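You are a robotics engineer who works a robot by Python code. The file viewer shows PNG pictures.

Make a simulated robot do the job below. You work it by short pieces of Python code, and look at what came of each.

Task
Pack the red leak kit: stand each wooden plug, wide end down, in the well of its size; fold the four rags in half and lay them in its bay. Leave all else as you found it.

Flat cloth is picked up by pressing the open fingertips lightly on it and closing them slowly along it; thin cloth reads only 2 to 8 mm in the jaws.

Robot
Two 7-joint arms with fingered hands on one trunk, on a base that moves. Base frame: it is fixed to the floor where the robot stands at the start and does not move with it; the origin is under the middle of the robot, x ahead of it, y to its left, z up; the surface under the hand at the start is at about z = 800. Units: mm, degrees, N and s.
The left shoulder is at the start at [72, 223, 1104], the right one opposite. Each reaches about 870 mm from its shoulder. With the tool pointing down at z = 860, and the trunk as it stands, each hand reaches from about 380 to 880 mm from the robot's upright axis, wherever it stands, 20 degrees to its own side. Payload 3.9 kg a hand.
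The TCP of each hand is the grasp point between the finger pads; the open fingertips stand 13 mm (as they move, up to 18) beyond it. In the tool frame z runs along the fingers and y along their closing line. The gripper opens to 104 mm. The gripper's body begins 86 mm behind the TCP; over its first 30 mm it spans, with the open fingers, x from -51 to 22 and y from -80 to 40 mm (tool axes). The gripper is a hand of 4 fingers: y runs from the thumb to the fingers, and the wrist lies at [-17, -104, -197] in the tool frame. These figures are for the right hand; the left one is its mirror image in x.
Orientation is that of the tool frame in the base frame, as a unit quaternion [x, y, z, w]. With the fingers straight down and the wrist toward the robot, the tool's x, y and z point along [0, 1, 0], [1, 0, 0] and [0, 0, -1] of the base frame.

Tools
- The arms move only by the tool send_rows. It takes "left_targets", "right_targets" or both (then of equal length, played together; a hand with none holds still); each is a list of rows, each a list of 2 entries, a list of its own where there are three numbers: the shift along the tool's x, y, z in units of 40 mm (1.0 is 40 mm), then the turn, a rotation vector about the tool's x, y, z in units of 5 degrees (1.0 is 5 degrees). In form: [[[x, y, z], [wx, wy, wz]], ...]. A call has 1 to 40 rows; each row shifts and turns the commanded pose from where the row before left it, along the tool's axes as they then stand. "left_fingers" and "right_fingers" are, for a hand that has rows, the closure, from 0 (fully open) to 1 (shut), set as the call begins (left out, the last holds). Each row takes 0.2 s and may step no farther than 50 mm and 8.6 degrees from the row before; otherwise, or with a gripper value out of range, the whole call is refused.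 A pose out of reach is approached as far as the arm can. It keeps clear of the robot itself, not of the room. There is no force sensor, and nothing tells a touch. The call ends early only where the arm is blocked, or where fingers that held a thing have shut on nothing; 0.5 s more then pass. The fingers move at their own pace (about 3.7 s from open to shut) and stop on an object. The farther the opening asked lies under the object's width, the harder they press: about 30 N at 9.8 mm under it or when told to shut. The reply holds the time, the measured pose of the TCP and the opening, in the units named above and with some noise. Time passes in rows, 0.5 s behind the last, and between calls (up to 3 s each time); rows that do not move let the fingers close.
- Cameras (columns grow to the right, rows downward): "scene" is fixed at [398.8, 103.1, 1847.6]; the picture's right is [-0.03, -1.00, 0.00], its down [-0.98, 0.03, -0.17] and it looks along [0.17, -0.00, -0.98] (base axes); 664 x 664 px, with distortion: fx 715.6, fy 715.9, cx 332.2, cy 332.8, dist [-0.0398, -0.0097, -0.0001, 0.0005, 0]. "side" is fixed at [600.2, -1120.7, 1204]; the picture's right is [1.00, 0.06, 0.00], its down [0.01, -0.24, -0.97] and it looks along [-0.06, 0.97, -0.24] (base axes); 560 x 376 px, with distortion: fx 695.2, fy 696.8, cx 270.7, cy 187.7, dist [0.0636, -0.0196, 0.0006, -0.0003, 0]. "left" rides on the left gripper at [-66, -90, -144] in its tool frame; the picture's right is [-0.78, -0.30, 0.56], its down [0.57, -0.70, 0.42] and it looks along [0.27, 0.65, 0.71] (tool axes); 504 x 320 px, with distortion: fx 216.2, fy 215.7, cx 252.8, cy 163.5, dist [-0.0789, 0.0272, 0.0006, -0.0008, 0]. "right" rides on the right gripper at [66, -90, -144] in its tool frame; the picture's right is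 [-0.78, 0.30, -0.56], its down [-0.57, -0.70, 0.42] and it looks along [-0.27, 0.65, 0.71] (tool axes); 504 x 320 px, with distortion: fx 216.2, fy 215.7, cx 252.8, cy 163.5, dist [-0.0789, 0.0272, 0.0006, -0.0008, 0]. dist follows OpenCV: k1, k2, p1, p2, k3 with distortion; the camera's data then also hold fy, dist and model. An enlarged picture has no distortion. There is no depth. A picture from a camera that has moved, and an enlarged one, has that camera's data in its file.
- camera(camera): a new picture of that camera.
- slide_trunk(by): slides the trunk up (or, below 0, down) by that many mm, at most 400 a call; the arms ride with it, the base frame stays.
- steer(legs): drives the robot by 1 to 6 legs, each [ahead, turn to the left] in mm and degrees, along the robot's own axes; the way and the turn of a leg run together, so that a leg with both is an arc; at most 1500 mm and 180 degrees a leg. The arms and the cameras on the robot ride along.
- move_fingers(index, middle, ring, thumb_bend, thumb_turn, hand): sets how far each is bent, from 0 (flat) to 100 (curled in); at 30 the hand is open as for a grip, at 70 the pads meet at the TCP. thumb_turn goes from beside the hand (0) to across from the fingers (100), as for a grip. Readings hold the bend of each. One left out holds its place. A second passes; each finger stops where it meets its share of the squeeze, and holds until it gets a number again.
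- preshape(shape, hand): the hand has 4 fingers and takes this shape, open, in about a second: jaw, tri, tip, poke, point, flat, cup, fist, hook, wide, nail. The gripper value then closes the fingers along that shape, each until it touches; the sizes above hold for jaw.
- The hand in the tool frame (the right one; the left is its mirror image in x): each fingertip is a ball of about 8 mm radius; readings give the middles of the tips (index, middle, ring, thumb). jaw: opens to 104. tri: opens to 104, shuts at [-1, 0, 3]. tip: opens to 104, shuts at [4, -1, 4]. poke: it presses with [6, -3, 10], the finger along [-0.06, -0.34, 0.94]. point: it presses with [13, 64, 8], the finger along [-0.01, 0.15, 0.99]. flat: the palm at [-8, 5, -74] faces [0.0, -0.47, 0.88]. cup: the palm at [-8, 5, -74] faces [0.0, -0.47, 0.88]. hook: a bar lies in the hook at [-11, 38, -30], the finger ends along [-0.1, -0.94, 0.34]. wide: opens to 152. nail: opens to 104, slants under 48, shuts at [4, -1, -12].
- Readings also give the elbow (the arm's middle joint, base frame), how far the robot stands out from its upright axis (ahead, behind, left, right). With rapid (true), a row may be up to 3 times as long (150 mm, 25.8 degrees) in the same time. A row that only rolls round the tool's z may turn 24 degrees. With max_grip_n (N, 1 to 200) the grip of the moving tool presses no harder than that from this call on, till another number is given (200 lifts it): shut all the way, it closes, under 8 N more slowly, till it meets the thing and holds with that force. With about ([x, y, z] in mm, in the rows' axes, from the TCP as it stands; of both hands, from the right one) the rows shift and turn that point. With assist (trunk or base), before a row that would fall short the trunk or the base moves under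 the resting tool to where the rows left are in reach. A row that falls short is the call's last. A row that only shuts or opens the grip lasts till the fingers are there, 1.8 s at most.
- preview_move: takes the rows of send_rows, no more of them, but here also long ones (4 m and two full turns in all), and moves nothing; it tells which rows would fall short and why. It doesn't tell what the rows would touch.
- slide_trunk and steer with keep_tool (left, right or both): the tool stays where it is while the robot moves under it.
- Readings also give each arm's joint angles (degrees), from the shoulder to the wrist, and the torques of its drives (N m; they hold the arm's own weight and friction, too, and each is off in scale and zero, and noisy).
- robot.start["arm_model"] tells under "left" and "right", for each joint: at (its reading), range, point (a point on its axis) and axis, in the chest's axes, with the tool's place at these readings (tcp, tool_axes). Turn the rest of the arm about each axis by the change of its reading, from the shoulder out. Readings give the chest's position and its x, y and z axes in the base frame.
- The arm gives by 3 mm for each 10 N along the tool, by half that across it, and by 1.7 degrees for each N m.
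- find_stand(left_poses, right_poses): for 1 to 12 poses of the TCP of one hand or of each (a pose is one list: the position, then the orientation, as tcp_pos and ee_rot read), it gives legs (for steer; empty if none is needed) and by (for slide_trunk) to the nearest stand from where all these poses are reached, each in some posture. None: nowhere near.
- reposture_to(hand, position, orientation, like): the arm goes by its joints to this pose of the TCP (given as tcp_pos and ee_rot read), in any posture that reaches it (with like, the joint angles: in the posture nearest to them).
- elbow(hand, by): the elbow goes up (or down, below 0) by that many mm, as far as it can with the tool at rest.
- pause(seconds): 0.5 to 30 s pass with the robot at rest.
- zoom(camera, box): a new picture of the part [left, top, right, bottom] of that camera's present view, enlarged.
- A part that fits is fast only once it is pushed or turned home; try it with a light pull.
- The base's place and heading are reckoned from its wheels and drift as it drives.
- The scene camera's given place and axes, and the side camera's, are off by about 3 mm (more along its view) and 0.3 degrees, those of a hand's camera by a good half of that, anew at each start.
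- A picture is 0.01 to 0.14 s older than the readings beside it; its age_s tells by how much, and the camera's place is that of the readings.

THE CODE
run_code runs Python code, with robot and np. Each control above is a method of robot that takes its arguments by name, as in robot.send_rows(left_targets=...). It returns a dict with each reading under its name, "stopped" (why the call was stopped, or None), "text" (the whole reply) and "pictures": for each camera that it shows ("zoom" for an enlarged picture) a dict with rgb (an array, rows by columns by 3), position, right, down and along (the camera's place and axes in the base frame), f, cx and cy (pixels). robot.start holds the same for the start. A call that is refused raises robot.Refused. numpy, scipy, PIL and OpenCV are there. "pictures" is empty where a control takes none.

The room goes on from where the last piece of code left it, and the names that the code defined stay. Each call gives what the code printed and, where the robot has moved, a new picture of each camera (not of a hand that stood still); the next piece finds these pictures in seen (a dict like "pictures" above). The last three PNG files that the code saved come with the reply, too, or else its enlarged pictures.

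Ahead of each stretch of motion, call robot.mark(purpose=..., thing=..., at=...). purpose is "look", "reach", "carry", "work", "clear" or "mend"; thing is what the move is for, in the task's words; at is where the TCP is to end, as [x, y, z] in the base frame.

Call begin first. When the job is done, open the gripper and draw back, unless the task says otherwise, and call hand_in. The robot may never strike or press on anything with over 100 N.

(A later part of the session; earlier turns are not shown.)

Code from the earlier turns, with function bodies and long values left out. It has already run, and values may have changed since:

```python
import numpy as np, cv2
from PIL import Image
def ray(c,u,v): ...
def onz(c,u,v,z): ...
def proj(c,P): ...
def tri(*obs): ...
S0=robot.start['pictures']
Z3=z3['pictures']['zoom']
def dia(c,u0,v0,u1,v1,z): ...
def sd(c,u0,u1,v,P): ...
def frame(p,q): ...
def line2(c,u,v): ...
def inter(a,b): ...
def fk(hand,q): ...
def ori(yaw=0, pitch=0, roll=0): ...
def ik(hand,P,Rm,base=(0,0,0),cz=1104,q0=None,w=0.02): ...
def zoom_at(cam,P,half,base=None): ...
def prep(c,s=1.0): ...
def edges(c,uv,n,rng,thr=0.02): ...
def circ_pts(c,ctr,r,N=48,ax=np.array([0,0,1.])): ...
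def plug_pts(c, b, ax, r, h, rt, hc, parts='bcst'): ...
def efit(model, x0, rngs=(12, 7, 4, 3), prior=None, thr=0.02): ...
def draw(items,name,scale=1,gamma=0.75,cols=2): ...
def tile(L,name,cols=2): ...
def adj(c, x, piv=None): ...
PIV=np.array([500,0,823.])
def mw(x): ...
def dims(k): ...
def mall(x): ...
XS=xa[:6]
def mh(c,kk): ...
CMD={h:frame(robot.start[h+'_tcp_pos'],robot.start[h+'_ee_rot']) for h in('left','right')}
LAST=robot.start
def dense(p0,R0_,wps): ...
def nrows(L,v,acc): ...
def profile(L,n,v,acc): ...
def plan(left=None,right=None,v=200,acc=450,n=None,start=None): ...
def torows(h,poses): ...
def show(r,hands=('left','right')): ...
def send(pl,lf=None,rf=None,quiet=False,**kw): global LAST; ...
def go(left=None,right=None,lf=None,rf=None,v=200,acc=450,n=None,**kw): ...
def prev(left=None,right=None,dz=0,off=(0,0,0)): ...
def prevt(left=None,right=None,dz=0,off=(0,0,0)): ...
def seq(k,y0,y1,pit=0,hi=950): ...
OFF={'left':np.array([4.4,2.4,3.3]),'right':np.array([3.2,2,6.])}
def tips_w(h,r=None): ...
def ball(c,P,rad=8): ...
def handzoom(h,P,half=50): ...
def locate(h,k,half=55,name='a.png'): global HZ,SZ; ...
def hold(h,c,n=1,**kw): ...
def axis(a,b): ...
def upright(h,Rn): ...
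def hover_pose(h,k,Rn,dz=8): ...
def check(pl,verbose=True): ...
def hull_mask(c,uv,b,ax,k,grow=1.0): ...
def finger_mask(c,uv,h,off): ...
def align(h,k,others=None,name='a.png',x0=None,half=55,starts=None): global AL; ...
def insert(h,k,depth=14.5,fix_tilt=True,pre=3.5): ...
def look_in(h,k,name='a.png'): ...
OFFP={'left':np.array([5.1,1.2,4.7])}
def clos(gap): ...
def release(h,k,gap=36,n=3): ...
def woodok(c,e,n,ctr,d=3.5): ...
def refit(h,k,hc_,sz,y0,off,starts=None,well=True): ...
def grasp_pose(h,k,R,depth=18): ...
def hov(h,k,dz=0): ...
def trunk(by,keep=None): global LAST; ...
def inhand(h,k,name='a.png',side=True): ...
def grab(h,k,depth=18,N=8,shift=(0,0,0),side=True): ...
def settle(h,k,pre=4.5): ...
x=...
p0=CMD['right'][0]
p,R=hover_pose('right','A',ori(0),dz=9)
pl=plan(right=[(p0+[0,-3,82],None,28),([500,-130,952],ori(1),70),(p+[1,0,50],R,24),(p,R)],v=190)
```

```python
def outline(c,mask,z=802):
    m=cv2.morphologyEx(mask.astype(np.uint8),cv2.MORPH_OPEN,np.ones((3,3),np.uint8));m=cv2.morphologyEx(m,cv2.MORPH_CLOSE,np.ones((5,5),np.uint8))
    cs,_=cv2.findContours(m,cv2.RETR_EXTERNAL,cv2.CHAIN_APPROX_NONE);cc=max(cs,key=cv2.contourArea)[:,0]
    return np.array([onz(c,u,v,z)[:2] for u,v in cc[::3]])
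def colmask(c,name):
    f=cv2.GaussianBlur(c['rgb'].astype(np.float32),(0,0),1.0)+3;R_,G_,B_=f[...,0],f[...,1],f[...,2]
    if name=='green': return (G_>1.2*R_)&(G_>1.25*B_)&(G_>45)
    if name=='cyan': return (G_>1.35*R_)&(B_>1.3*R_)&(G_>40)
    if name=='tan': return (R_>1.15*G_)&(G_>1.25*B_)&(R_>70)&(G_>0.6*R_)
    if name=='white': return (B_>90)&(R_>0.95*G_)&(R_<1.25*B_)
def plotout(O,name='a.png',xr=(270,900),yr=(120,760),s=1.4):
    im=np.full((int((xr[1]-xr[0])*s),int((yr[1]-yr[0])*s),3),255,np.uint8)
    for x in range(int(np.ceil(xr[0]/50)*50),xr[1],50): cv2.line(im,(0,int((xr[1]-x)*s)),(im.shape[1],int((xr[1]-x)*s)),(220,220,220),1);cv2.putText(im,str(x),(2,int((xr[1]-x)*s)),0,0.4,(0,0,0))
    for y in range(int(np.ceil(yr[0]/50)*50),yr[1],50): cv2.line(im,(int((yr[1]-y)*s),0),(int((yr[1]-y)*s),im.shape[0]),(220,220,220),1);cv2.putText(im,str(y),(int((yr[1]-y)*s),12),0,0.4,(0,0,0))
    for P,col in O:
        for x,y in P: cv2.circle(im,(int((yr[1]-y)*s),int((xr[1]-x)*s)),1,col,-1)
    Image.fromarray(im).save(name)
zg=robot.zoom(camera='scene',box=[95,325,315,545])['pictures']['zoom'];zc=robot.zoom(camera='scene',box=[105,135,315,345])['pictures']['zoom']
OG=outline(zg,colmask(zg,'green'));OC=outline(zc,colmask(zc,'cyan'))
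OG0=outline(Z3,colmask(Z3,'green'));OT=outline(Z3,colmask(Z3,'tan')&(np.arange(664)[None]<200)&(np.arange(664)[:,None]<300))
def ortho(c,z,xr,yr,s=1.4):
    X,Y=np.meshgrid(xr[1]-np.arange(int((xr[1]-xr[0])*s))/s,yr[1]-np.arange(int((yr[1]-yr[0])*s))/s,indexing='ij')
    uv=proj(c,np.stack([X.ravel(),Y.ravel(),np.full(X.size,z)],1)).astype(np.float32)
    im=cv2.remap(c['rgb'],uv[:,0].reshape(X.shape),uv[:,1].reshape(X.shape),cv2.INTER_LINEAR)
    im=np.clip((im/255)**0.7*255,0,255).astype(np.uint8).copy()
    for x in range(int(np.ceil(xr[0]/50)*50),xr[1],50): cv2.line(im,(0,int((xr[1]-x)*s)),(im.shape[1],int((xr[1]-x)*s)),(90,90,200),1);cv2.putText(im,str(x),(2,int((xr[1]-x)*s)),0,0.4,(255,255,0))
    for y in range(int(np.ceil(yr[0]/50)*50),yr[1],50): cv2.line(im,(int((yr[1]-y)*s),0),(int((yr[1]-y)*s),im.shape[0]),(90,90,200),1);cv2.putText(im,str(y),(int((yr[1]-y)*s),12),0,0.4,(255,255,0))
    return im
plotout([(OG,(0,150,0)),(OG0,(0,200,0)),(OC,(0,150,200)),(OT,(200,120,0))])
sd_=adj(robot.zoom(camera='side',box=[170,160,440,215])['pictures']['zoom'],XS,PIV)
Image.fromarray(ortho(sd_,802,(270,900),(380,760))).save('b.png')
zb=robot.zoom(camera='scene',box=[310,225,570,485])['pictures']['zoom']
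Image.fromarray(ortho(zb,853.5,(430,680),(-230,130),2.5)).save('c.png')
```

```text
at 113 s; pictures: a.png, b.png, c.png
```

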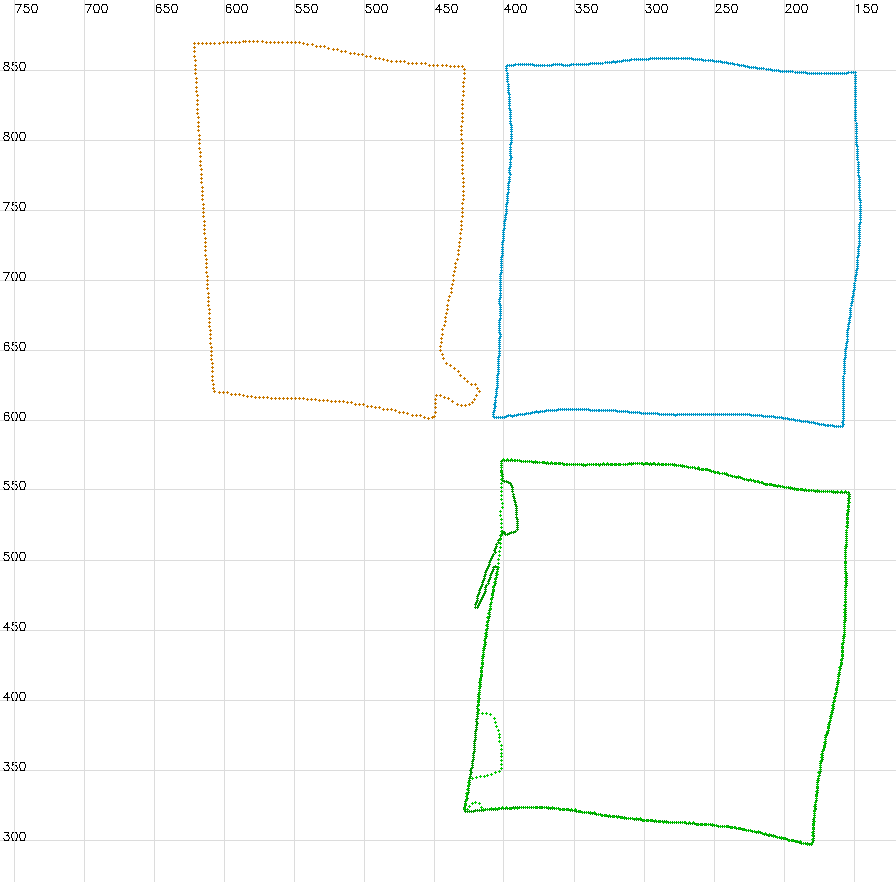

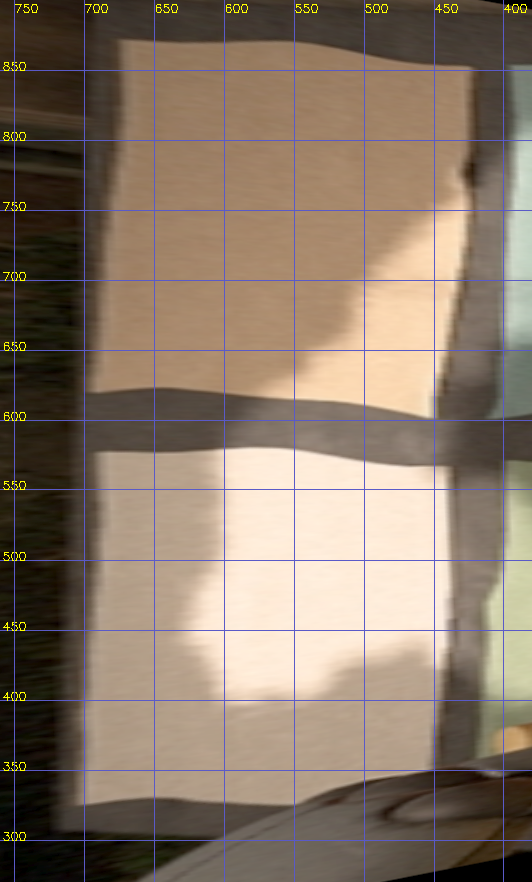

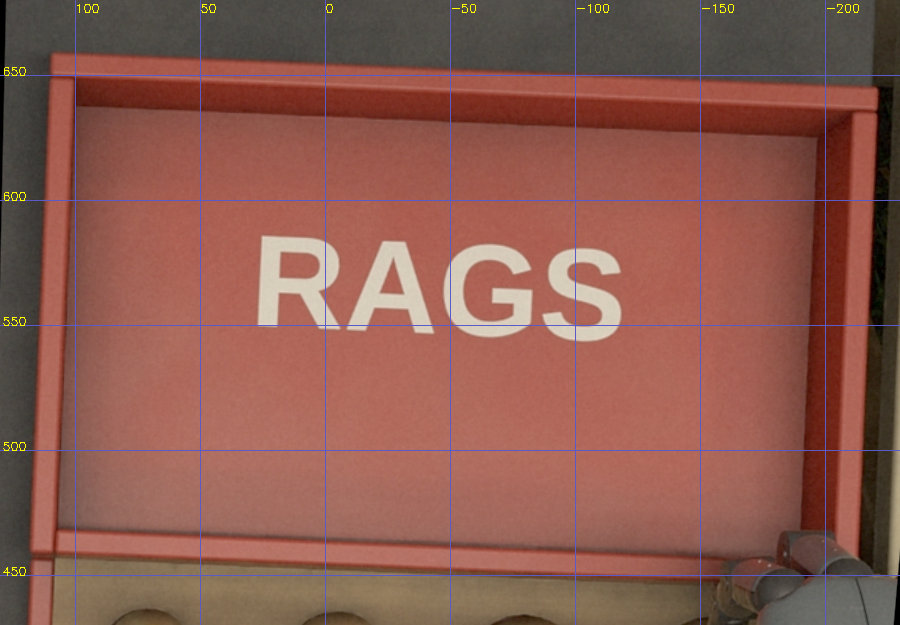

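```python
RAG={'green':((436,286),-5.6),'cyan':((727,273.5),-1.4),'tan':((739,558),-4.3),'white':((450,571),-2.5)}
BAY=np.array([551.8,-51.7]);BYAW=-2.45
TO={'left':np.array([5.5,0,4.5]),'right':np.array([5.5,1.5,2.5])}   # true tool = told + TO
def pair(c,yaw,z,s=95,pit=0):
    e=np.array([-np.sin(np.radians(yaw)),np.cos(np.radians(yaw))])
    return {h:(np.r_[np.array(c,float)+sg*s*e,z]-TO[h],ori(yaw,pit)) for h,sg in(('left',1),('right',-1))}
def bayp(dx,dy=0): a=np.radians(BYAW);return BAY+dx*np.array([np.cos(a),np.sin(a)])+dy*np.array([-np.sin(a),np.cos(a)])
def W2(seqs):
    out={'left':[],'right':[]}
    for q in seqs:
        pp=pair(*q[:3],**(q[4] if len(q)>4 else {}))
        for h in out: out[h].append((*pp[h],q[3] if len(q)>3 else 40))
    return out
def ragseq(n,s=95):
    c,y=RAG[n];o=dict(s=s)
    return [(c,y,870,0,o),(c,y,815,0,o),(c,y,975,0,o),(bayp(60),BYAW,975,0,o),(bayp(60),BYAW,915,0,o),(bayp(-35),BYAW,835,0,o),(bayp(-45),BYAW,925,0,o)]
for s in(95,100,105):
  for dz in(0,-60):
    w=W2(ragseq('green',s));w['right']=[([404,-163,930],ori(0)),([520,0,935],ori(0))]+w['right'];w['left']=[CMD['left'],([520,400,935],ori(0))]+w['left']
    print(s,dz,prevt(left=w['left'],right=w['right'],dz=dz))
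```

```text
95 0 every row is in reach
95 -60 every row is in reach
100 0 every row is in reach
100 -60 every row is in reach
105 0 every row is in reach
105 -60 every row is in reach
at 113 s; pictures: scene, side
```

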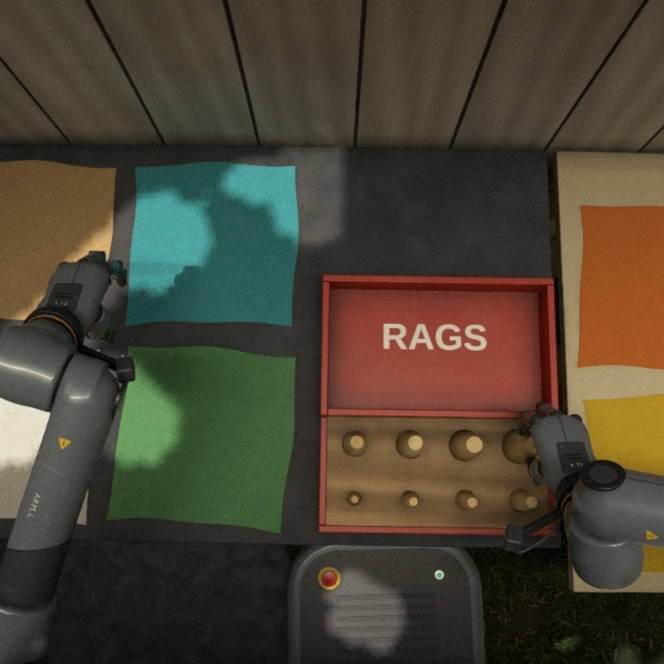

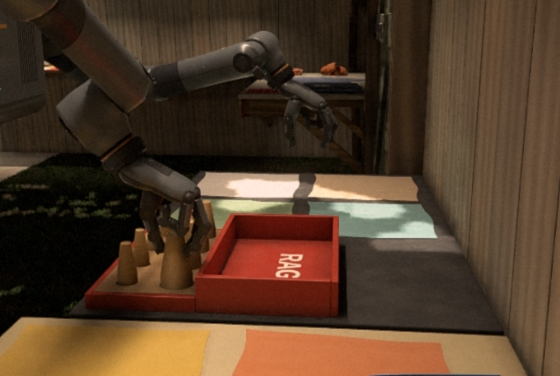

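```python
c,y=RAG['green'];hv=pair(c,y,845)
p0=CMD['right'][0]
Rw=[(p0+[0,0,48],None,12),([500,-40,932],ori(-2),70),(hv['right'][0]+[15,-10,78],hv['right'][1],45),hv['right']]
Lw=[(hv['left'][0]+[15,8,55],hv['left'][1],35),hv['left']]
pl=plan(left=Lw,right=Rw,v=200)
print(np.array([q[0] for q in pl['right']]))
if check(pl):
    release('right','A',44)
    robot.mark(purpose='reach',thing='green rag',at=hv['right'][0].round().tolist())
    r=send(pl,rf=clos(50));print(r['left_fingertips'],r['right_fingertips'])
```

```text
[[ 404.6 -163.6  888.1]
 [ 404.6 -163.6  913.2]
 [ 418.3 -145.9  928.3]
 [ 441.1 -116.4  929.3]
 [ 463.5  -86.8  930.3]
 [ 479.3  -56.   930.8]
 [ 486.2  -23.5  930.4]
 [ 484.4   10.6  929.3]
 [ 475.    46.2  927.5]
 [ 464.6   81.9  925.6]
 [ 454.3  117.7  923.8]
 [ 444.   152.7  921. ]
 [ 434.9  176.3  905.8]
 [ 427.5  185.8  875.2]
 [ 422.8  188.9  850.7]
 [ 421.2  190.   842.5]]
gap 44.2 114.2
left tcp [438.5 381.3 841. ] err [-1.3  0.8  0.5] rot [-0.2  0.   0. ] gap 52.2 q [-25, 51, 2, 127, 38, -56, 17] elb [-13, 444, 1033]
right tcp [422.3 190.5 842.3] err [ 1.1  0.5 -0.2] rot [-0.2  0.   0.1] gap 50.0 q [95, 1, -97, 79, -122, 76, -67] elb [360, -108, 1214]
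t 117.9 chest [0.2, 0.0, 1203.6] stopped None
[[-9.7, 33.8, 4.5], [11.2, 34.7, 4.3], [30.3, -7.3, -53.9], [-0.1, -35.2, 3.1]] [[10.4, 33.1, 4.4], [-10.7, 34.3, 5.6], [-29.5, -7.1, -54.1], [-0.2, -34.6, 2.9]]
at 118 s; pictures: scene, right, left, side
```

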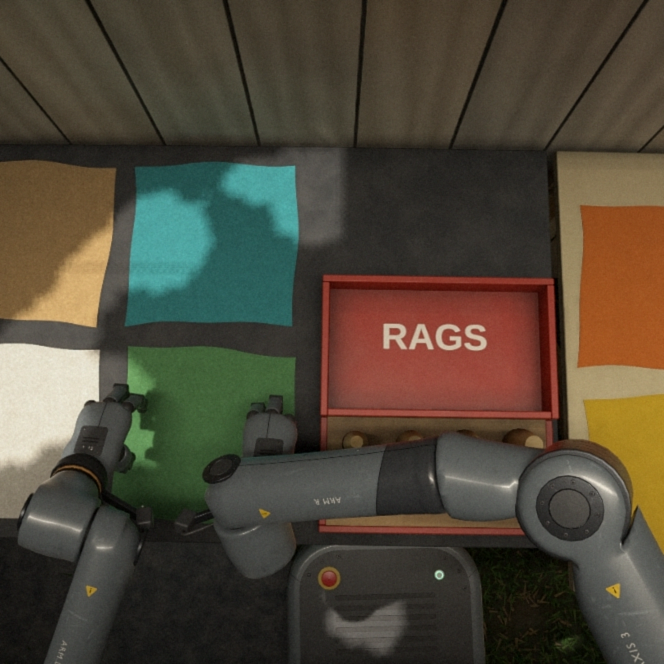

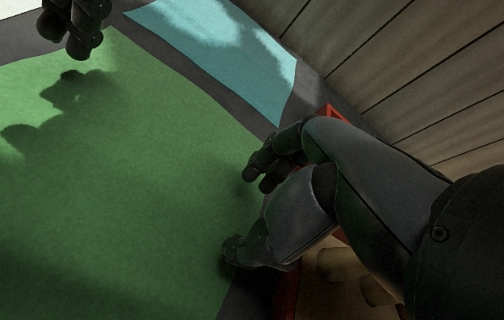

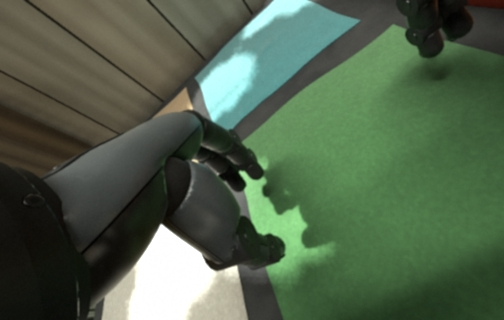

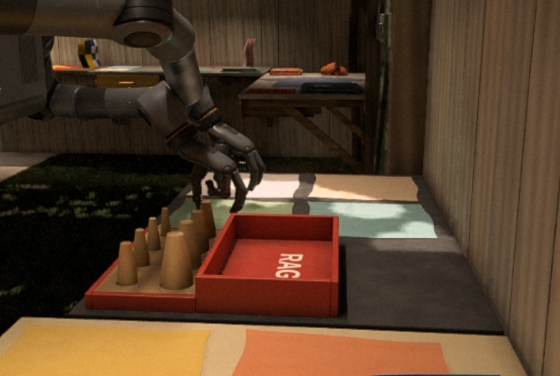

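```python
def sideview(P,half=50,name='a.png',hands=('left','right'),grid=True,gamma=0.55,extra=()):
    c=adj(zoom_at('side',P,half,S0['side']),XS,PIV)
    it=[]
    for h in hands:
        T=tips_w(h)+TO[h]
        it+=[(c,*ball(c,T[i])) for i in(0,1,3)]
    for Q in extra: it.append((c,proj(c,Q),None))
    if not it: it=[(c,np.zeros((0,2)),None)]
    draw(it,name,scale=2,gamma=gamma);return c
c1=sideview([435,270,845],50)
```

```text
at 118 s; pictures: a.png
```

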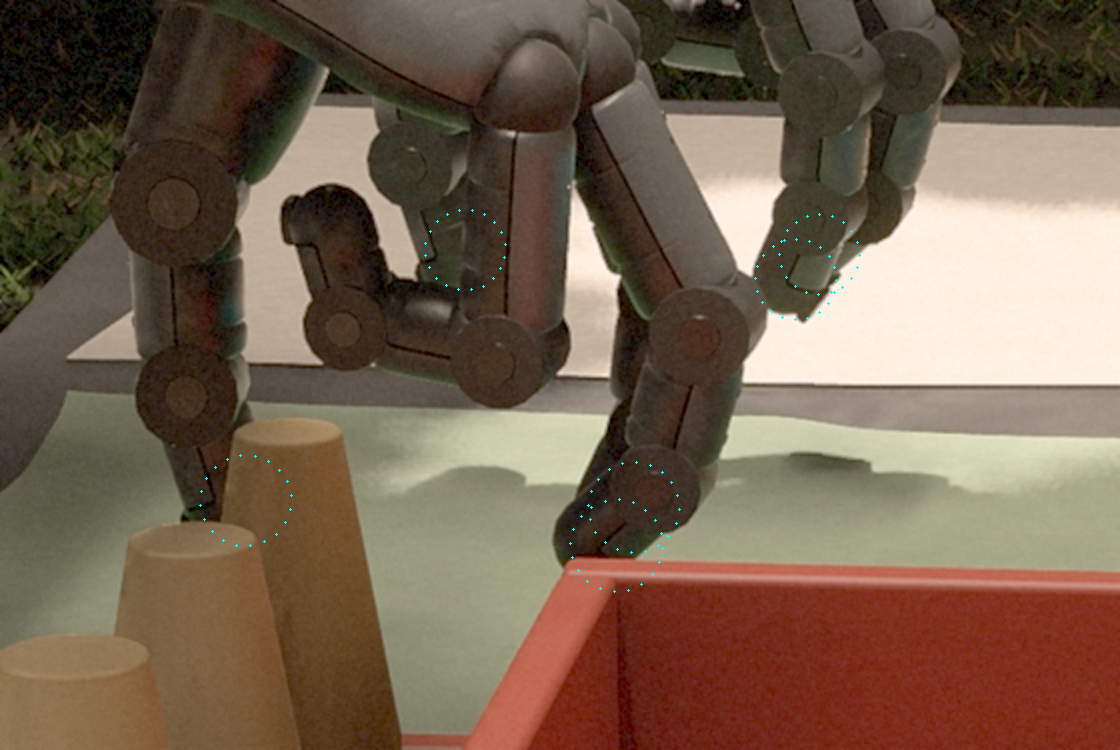

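```python
def corners(O,guess):
    out=[]
    ctr=O.mean(0)
    for g in guess:
        d=np.array(g)-ctr;d/=np.linalg.norm(d);m=np.linalg.norm(O-g,axis=1)<25;out.append(O[m][(O[m]@d).argmax()])
    return np.array(out)
CG=corners(OG0,[(571,401),(548,153),(297,180),(321,427)]);CC=corners(OC,[(854,398),(849,149),(596,158),(602,408)]);print(CG,CC)
zl=adj(robot.zoom(camera='left',box=[330,0,490,100])['pictures']['zoom'],np.r_[5.5,1,4.7,0,0,0])
zr=adj(robot.zoom(camera='right',box=[20,0,180,100])['pictures']['zoom'],np.r_[4,3,4.5,0,0,0])
it=[]
for c,h in((zl,'right'),(zr,'left')):
    T=tips_w(h)+TO[h];it+=[(c,*ball(c,T[i])) for i in(0,1)]
    for O in(OG0,OC): it.append((c,proj(c,np.c_[O,np.full(len(O),802)]),None))
draw(it,'a.png',scale=2,gamma=0.5,cols=1)
```

```text
[[571.6 400.2]
 [546.8 154.1]
 [297.7 180.3]
 [322.8 428.2]] [[853.6 397.4]
 [848.  149.2]
 [595.  157.9]
 [602.7 407.7]]
at 118 s; pictures: a.png
```

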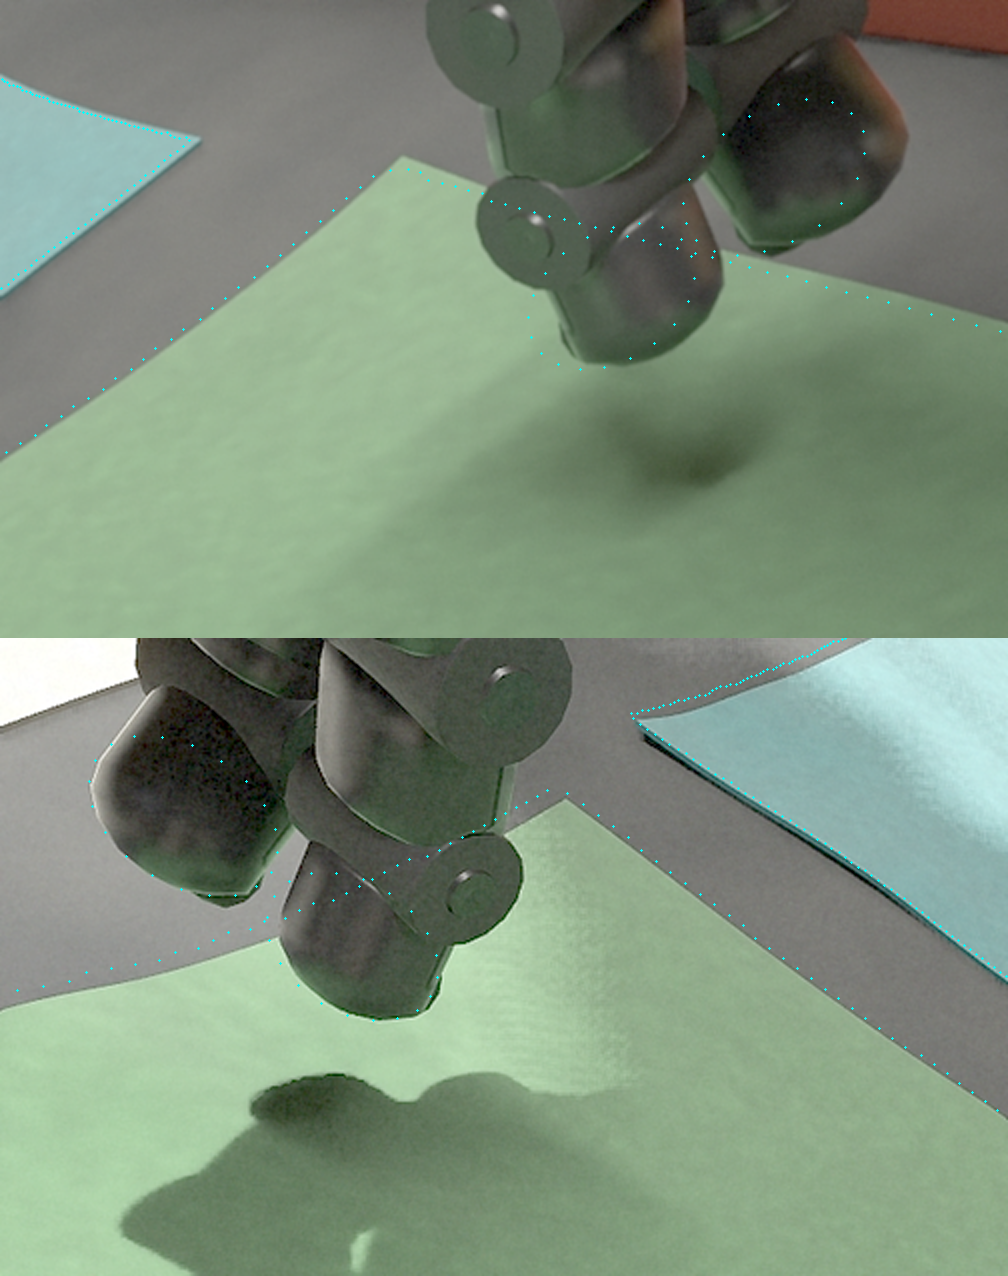

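```python
TO['right']=np.array([2.8,1.5,3.0])
c,y=RAG['green'];g=pair(c,y,812.3)
g['left']=(g['left'][0]+[0.8,0,0],ori(y,1.0))
robot.mark(purpose='reach',thing='green rag',at=g['right'][0].round().tolist())
T0={h:np.array(LAST[h+'_joint torques']) for h in CMD}
r=go(left=[g['left']],right=[g['right']],v=50,acc=150)
print(r['left_fingertips'],r['right_fingertips'])
def jac(h,r):
    q=np.array(r[h+'_joint angles']);p,R,_=fk(h,q);J=[]
    for i in range(7):
        d=q.copy();d[i]+=0.01;J.append((fk(h,d)[0]-p)/np.radians(0.01)/1000)
    return np.array(J)
for h in CMD:
    dt=np.array(r[h+'_joint torques'])-T0[h];print(h,np.round(dt,2).tolist(),'F~',-np.linalg.lstsq(jac(h,r),dt,rcond=None)[0])
def cross(name='a.png'):
    a=zoom_at('left',np.array(LAST['right_tcp_pos'])+[15,0,-5],80);b=zoom_at('right',np.array(LAST['left_tcp_pos'])+[15,0,-5],80)
    a2=zoom_at('left',np.array(LAST['left_tcp_pos'])+[0,0,-12],90);b2=zoom_at('right',np.array(LAST['right_tcp_pos'])+[0,0,-12],90)
    tile([np.clip((i['rgb']/255)**0.55*255,0,255).astype(np.uint8) for i in(a2,a,b,b2)],name)
cross()
```

```text
left tcp [438.5 380.1 808.9] err [-2.1 -0.4  1.1] rot [-0.1  0.2  0. ] gap 52.2 q [-25, 48, -1, 123, 34, -52, 16] elb [-15, 434, 1022]
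right tcp [425.1 190.4 810.5] err [1.2 0.4 1.2] rot [-0.3 -0.2 -0.4] gap 50.2 q [92, -2, -100, 75, -124, 74, -66] elb [355, -100, 1194]
t 119.2 chest [-0.6, -0.4, 1203.7] stopped None
[[-9.7, 33.8, 4.5], [11.2, 34.7, 4.3], [30.3, -7.3, -53.9], [-0.1, -35.2, 3.1]] [[10.4, 33.1, 4.4], [-10.9, 34.0, 4.2], [-29.5, -7.1, -54.1], [-0.2, -34.6, 2.9]]
left [-0.07, 0.29, -1.1, -0.18, 0.12, -0.05, 0.02] F~ [-0.8  0.8  1.8]
right [-1.63, -2.25, -1.42, 0.22, 0.24, -0.05, -0.02] F~ [ 0.4 -1.9  6.4]
at 119 s; pictures: scene, right, left, side, a.png
```

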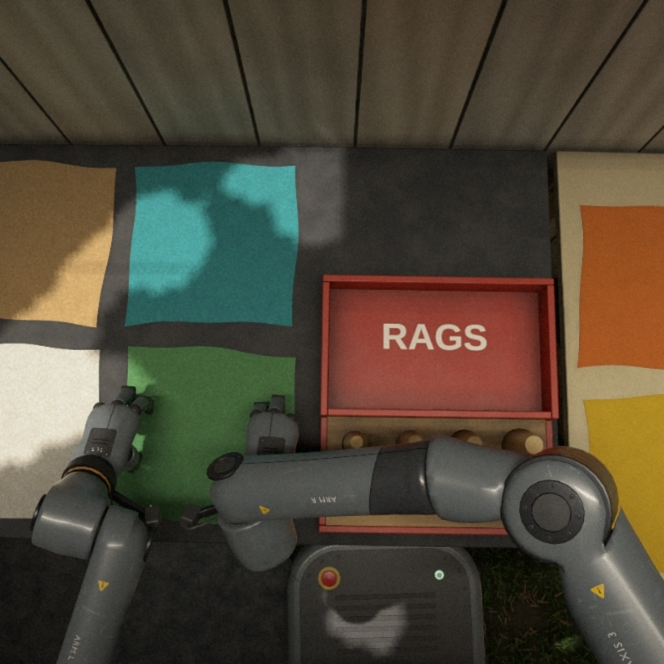

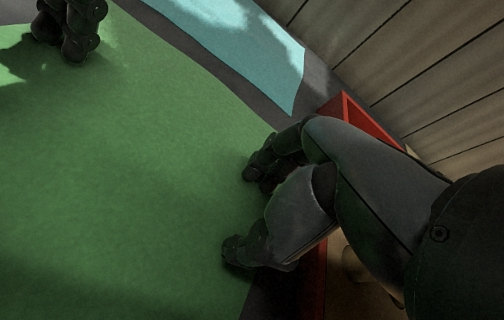

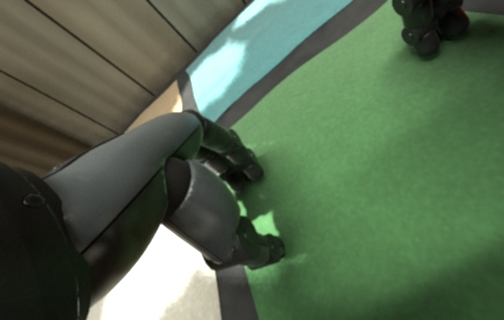

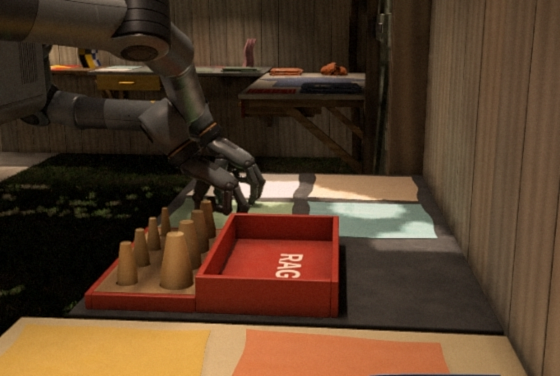

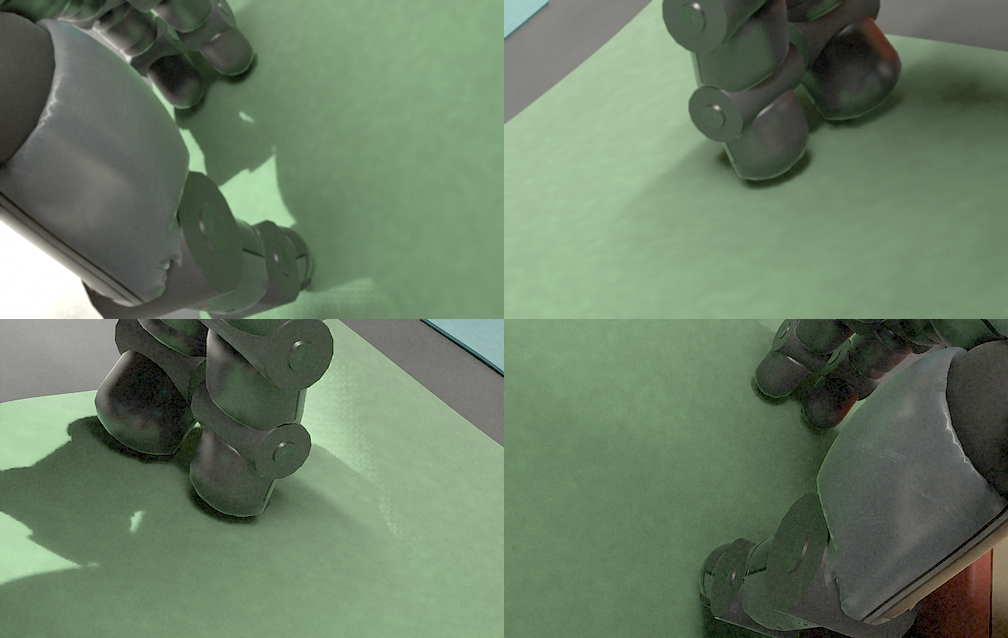

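```python
robot.mark(purpose='work',thing='green rag',at=CMD['right'][0].round().tolist())
pl={'left':[(CMD['left'][0]-[0,0,1.5],CMD['left'][1])]*11,'right':[(CMD['right'][0]-[0,0,0.5],CMD['right'][1])]*11}
r=send(pl,lf=1.0,rf=1.0,max_grip_n=20)
print(r['left_fingertips'],r['right_fingertips'])
for h in CMD:
    dt=np.array(r[h+'_joint torques'])-T0[h];print(h,'F~',-np.linalg.lstsq(jac(h,r),dt,rcond=None)[0])
cross()
```

```text
t: 122.6
left_tcp_pos: [439.0, 379.9, 809.4]
left_ee_rot: [0.74, 0.672, 0.004, 0.006]
left_finger_gap: 0.0
left_shape: tri
left_bend: [70.0, 71.0, 95.0, 70.0, 100.0]
left_fingertips: [[-6.6, 2.9, 4.0], [11.1, 1.8, 4.4], [30.3, -7.3, -53.9], [-0.4, -9.3, 4.0]]
left_joint angles: [-24.6, 48.2, -1.2, 123.4, 34.4, -52.1, 15.7]
left_joint torques: [2.95, 9.48, 6.04, 6.96, -0.65, 0.57, 0.0]
left_elbow: [-14.9, 435.1, 1021.9]
right_tcp_pos: [425.3, 189.7, 810.5]
right_ee_rot: [0.743, 0.669, -0.001, 0.001]
right_finger_gap: 4.0
right_shape: tri
right_bend: [71.0, 72.0, 100.0, 68.0, 100.0]
right_fingertips: [[8.4, 8.9, 1.8], [-10.8, -0.5, 4.5], [-29.7, -6.2, -62.6], [3.0, -6.6, 1.7]]
right_joint angles: [92.4, -1.4, -100.2, 75.1, -124.0, 74.0, -66.2]
right_joint torques: [12.87, 3.75, 4.72, -0.67, 0.16, -0.3, 0.19]
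right_elbow: [355.2, -101.0, 1193.8]
left joints allow a turn about the tool's z of: [210.0, -20.0]
right joints allow a turn about the tool's z of: [30.0, -70.0]
trunk travel left (down, up): [-656.0, 284.0]
robot x, y, heading: [-1.7, 0.1, -0.2]
stands out: [490.0, 240.0, 510.0, 300.0]
chest position: [-0.4, -0.6, 1203.5]
chest axes: [[1.0, 0.0, 0.0003], [0.0, 1.0, 0.0003], [-0.0003, -0.0003, 1.0]]
stopped in row 11 (left hand): the held thing left the tool; the commanded pose is now the measured one
left tcp [439.  379.9 809.4] err [-1.6 -0.6  3.1] rot [-0.1  0.2  0.1] gap 0.0 q [-25, 48, -1, 123, 34, -52, 16] elb [-15, 435, 1022]
right tcp [425.3 189.7 810.5] err [ 1.4 -0.3  1.7] rot [-0.2  0.  -0.4] gap 4.0 q [92, -1, -100, 75, -124, 74, -66] elb [355, -101, 1194]
t 122.6 chest [-0.4, -0.6, 1203.5] stopped stopped in row 11 (left hand): the held thing left the tool; the commanded pose is now the measured one
Traceback (most recent call last):
  File "code62", line 4, in <module>
    r=send(pl,lf=1.0,rf=1.0,max_grip_n=20)
  File "code10", line 75, in send
    if bad: print(r['text']);show(r,pl.keys());raise RuntimeError('move fell short')
                                               ^^^^^^^^^^^^^^^^^^^^^^^^^^^^^^^^^^^^^
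RuntimeError: move fell short
at 123 s; pictures: scene, right, left, side
```

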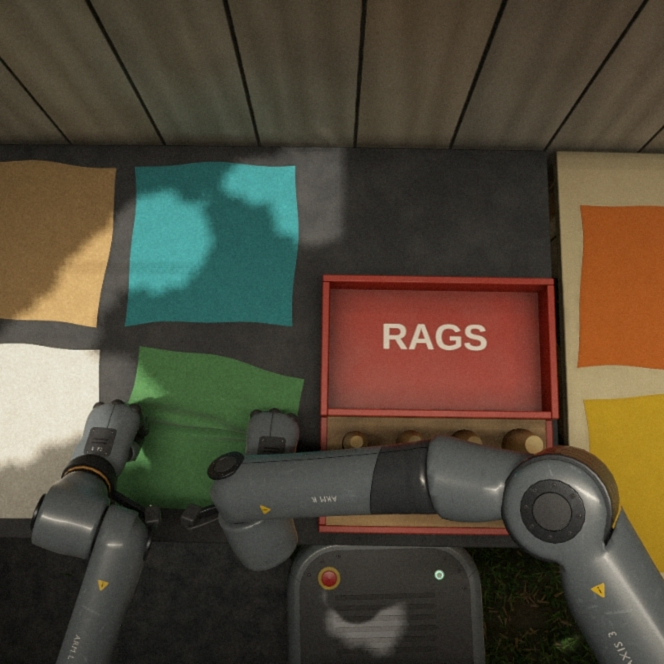

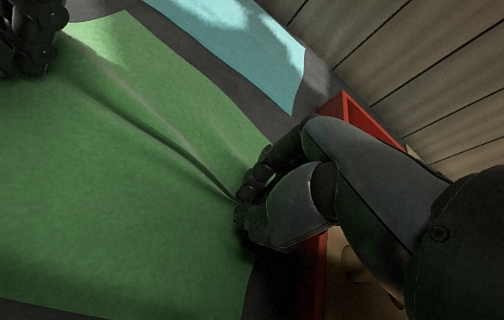

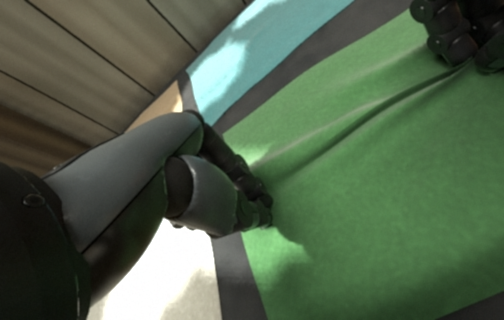

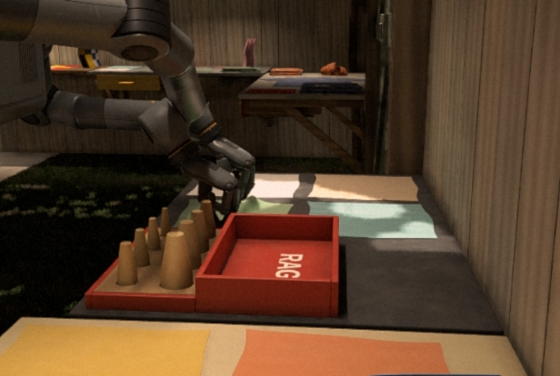

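```python
def resync():
    for h in CMD: CMD[h]=frame(LAST[h+'_tcp_pos'],LAST[h+'_ee_rot'])
resync()
for h in CMD:
    dt=np.array(LAST[h+'_joint torques'])-T0[h];print(h,'F~',-np.linalg.lstsq(jac(h,LAST),dt,rcond=None)[0])
def cross(name='a.png',half=70):
    a=zoom_at('left',np.array(LAST['right_tcp_pos'])+[0,0,-5],half);b=zoom_at('right',np.array(LAST['left_tcp_pos'])+[0,0,-5],half)
    a2=zoom_at('left',np.array(LAST['left_tcp_pos'])+[0,0,-12],half);b2=zoom_at('right',np.array(LAST['right_tcp_pos'])+[0,0,-12],half)
    tile([cv2.resize(np.clip((i['rgb']/255)**0.5*255,0,255).astype(np.uint8),None,fx=1.4,fy=1.4,interpolation=cv2.INTER_CUBIC) for i in(a2,a,b,b2)],name)
cross()
c1=sideview([440,330,825],46,'b.png',hands=())
zg=robot.zoom(camera='scene',box=[95,325,315,545])['pictures']['zoom']
Image.fromarray(ortho(zg,802,(270,600),(120,450),2.2)).save('c.png')
```

```text
left F~ [-2.3  0.1  2.8]
right F~ [ 0.6 -2.5  6.2]
at 123 s; pictures: a.png, b.png, c.png
```

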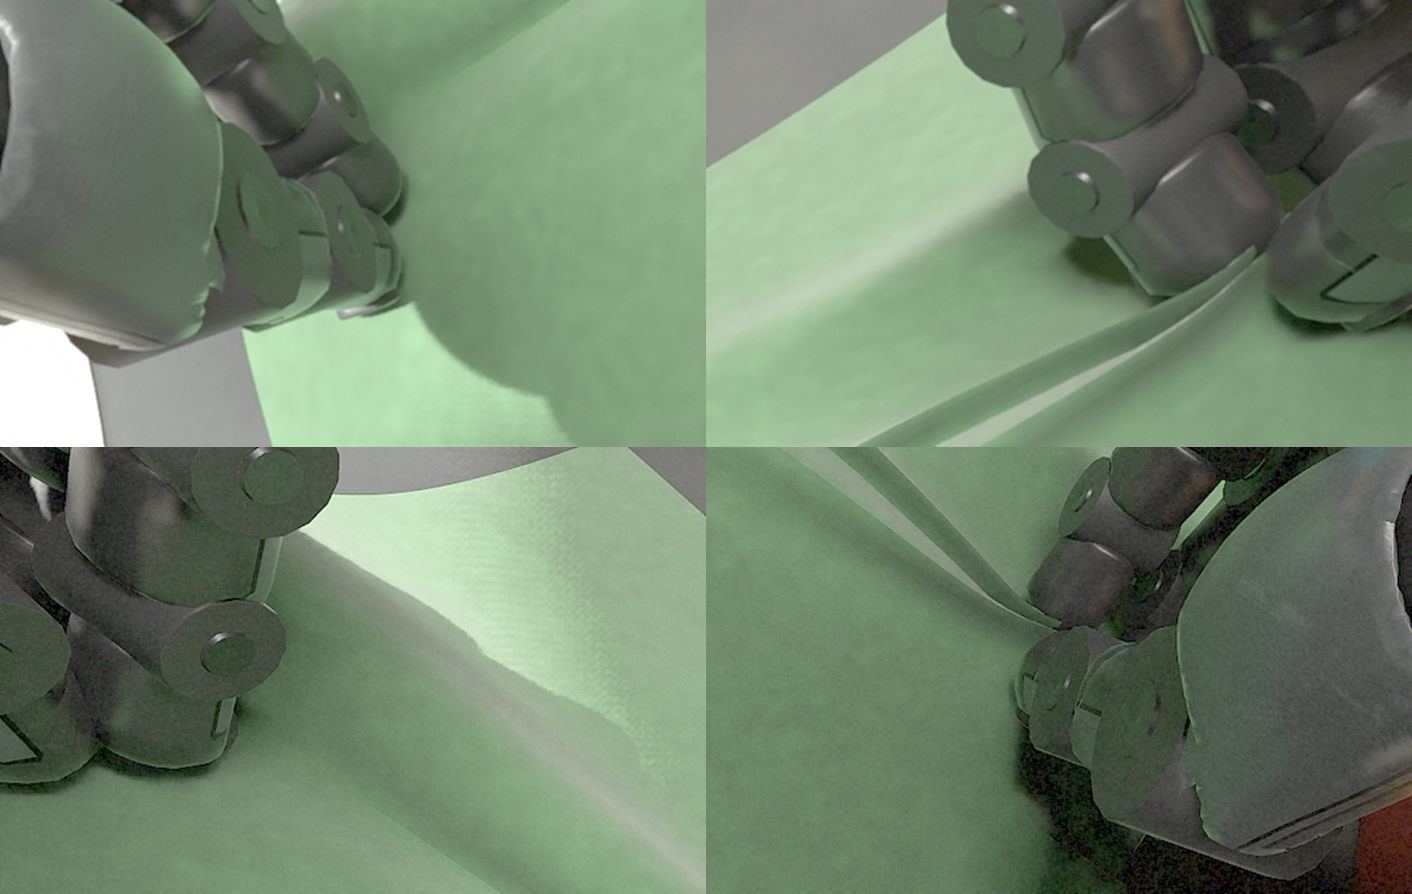

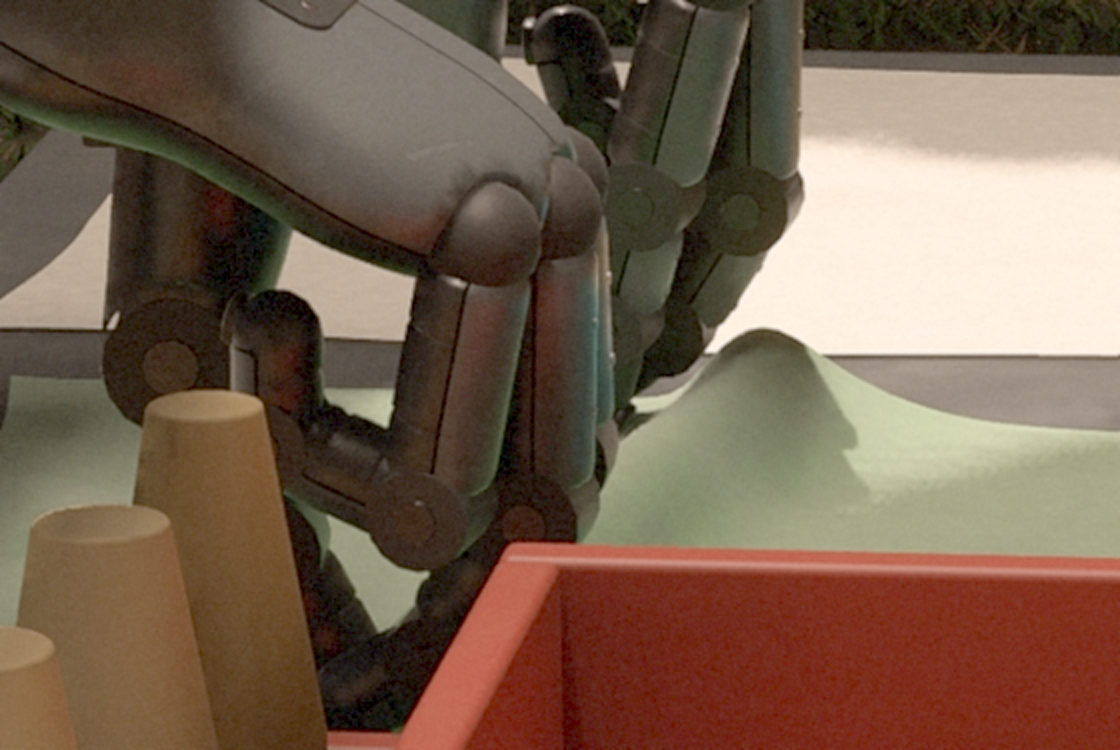

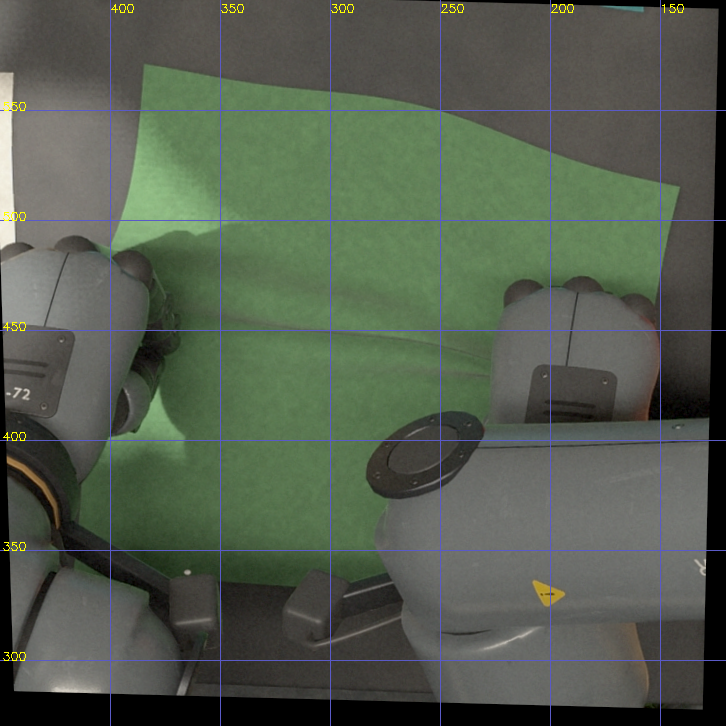

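```python
CO={'left':np.array([5.5,1,4.7]),'right':np.array([3,2,4.0])}
def hcam(h): return adj(robot.camera(camera=h)['pictures'][h],np.r_[CO[h],0,0,0])
tile([ortho(hcam('left'),802,(270,600),(120,450),2.0),ortho(hcam('right'),802,(270,600),(120,450),2.0)],'a.png')
```

```text
at 123 s; pictures: a.png
```

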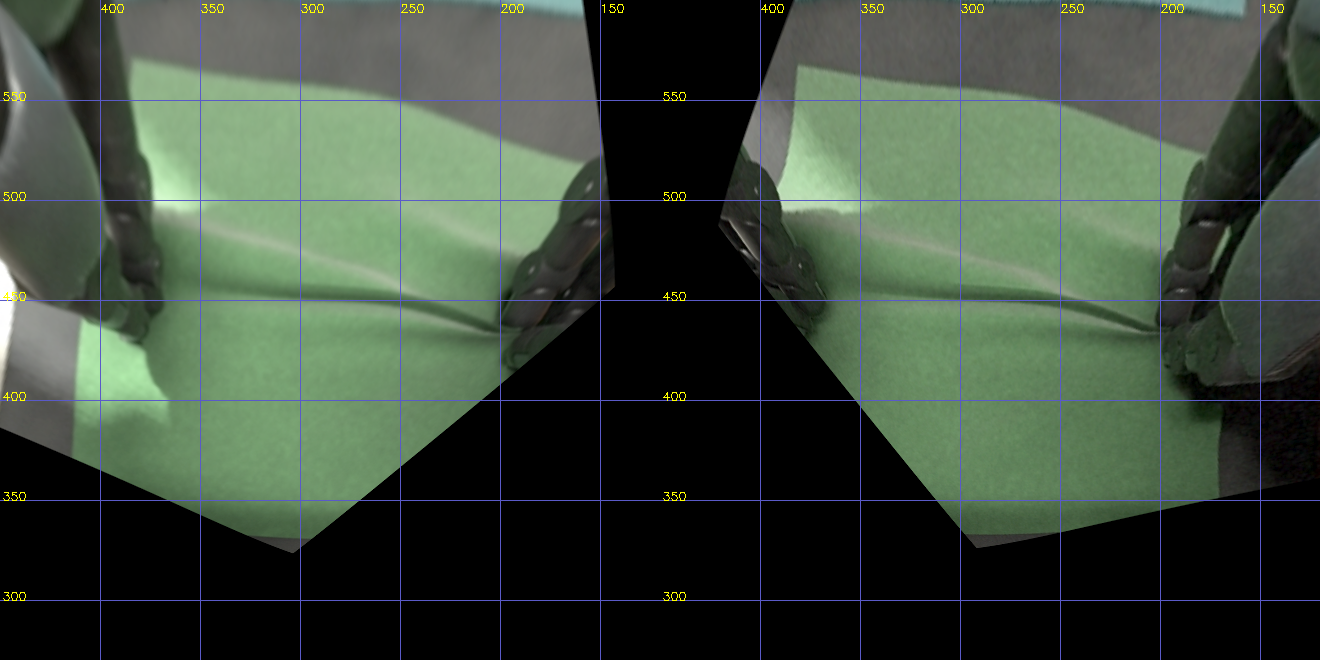

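```python
y=RAG['green'][1]
tg=np.array([458.5,379,838])-TO['left']+[1.5,0,0]
robot.mark(purpose='mend',thing='green rag',at=tg.round().tolist())
p0=CMD['left'][0]
pl=plan(left=[(p0+[2,0,24],None,10),(tg,ori(y,-0.3))],v=60,acc=200,n=8)
r=send(pl,lf=clos(49));print(r['left_fingertips'])
tile([ortho(hcam('left'),802,(270,600),(120,450),2.0),ortho(hcam('right'),802,(270,600),(120,450),2.0)],'a.png')
c1=sideview([460,380,825],46,'b.png',hands=('left',))
zg=robot.zoom(camera='scene',box=[95,325,315,545])['pictures']['zoom']
Image.fromarray(ortho(zg,802,(270,600),(120,450),2.2)).save('c.png')
```

```text
left tcp [455.5 379.1 832.7] err [ 1.   0.1 -0.8] rot [-0.1 -0.4  0.1] gap 49.4 q [-21, 50, 0, 124, 37, -56, 17] elb [4, 444, 1026]
t 124.7 chest [-0.2, -0.2, 1203.5] stopped None
[[-9.4, 32.4, 3.8], [11.4, 32.9, 4.7], [30.3, -7.3, -53.9], [1.2, -34.6, 2.9]]
at 125 s; pictures: scene, right, left, side, a.png, b.png, c.png
```

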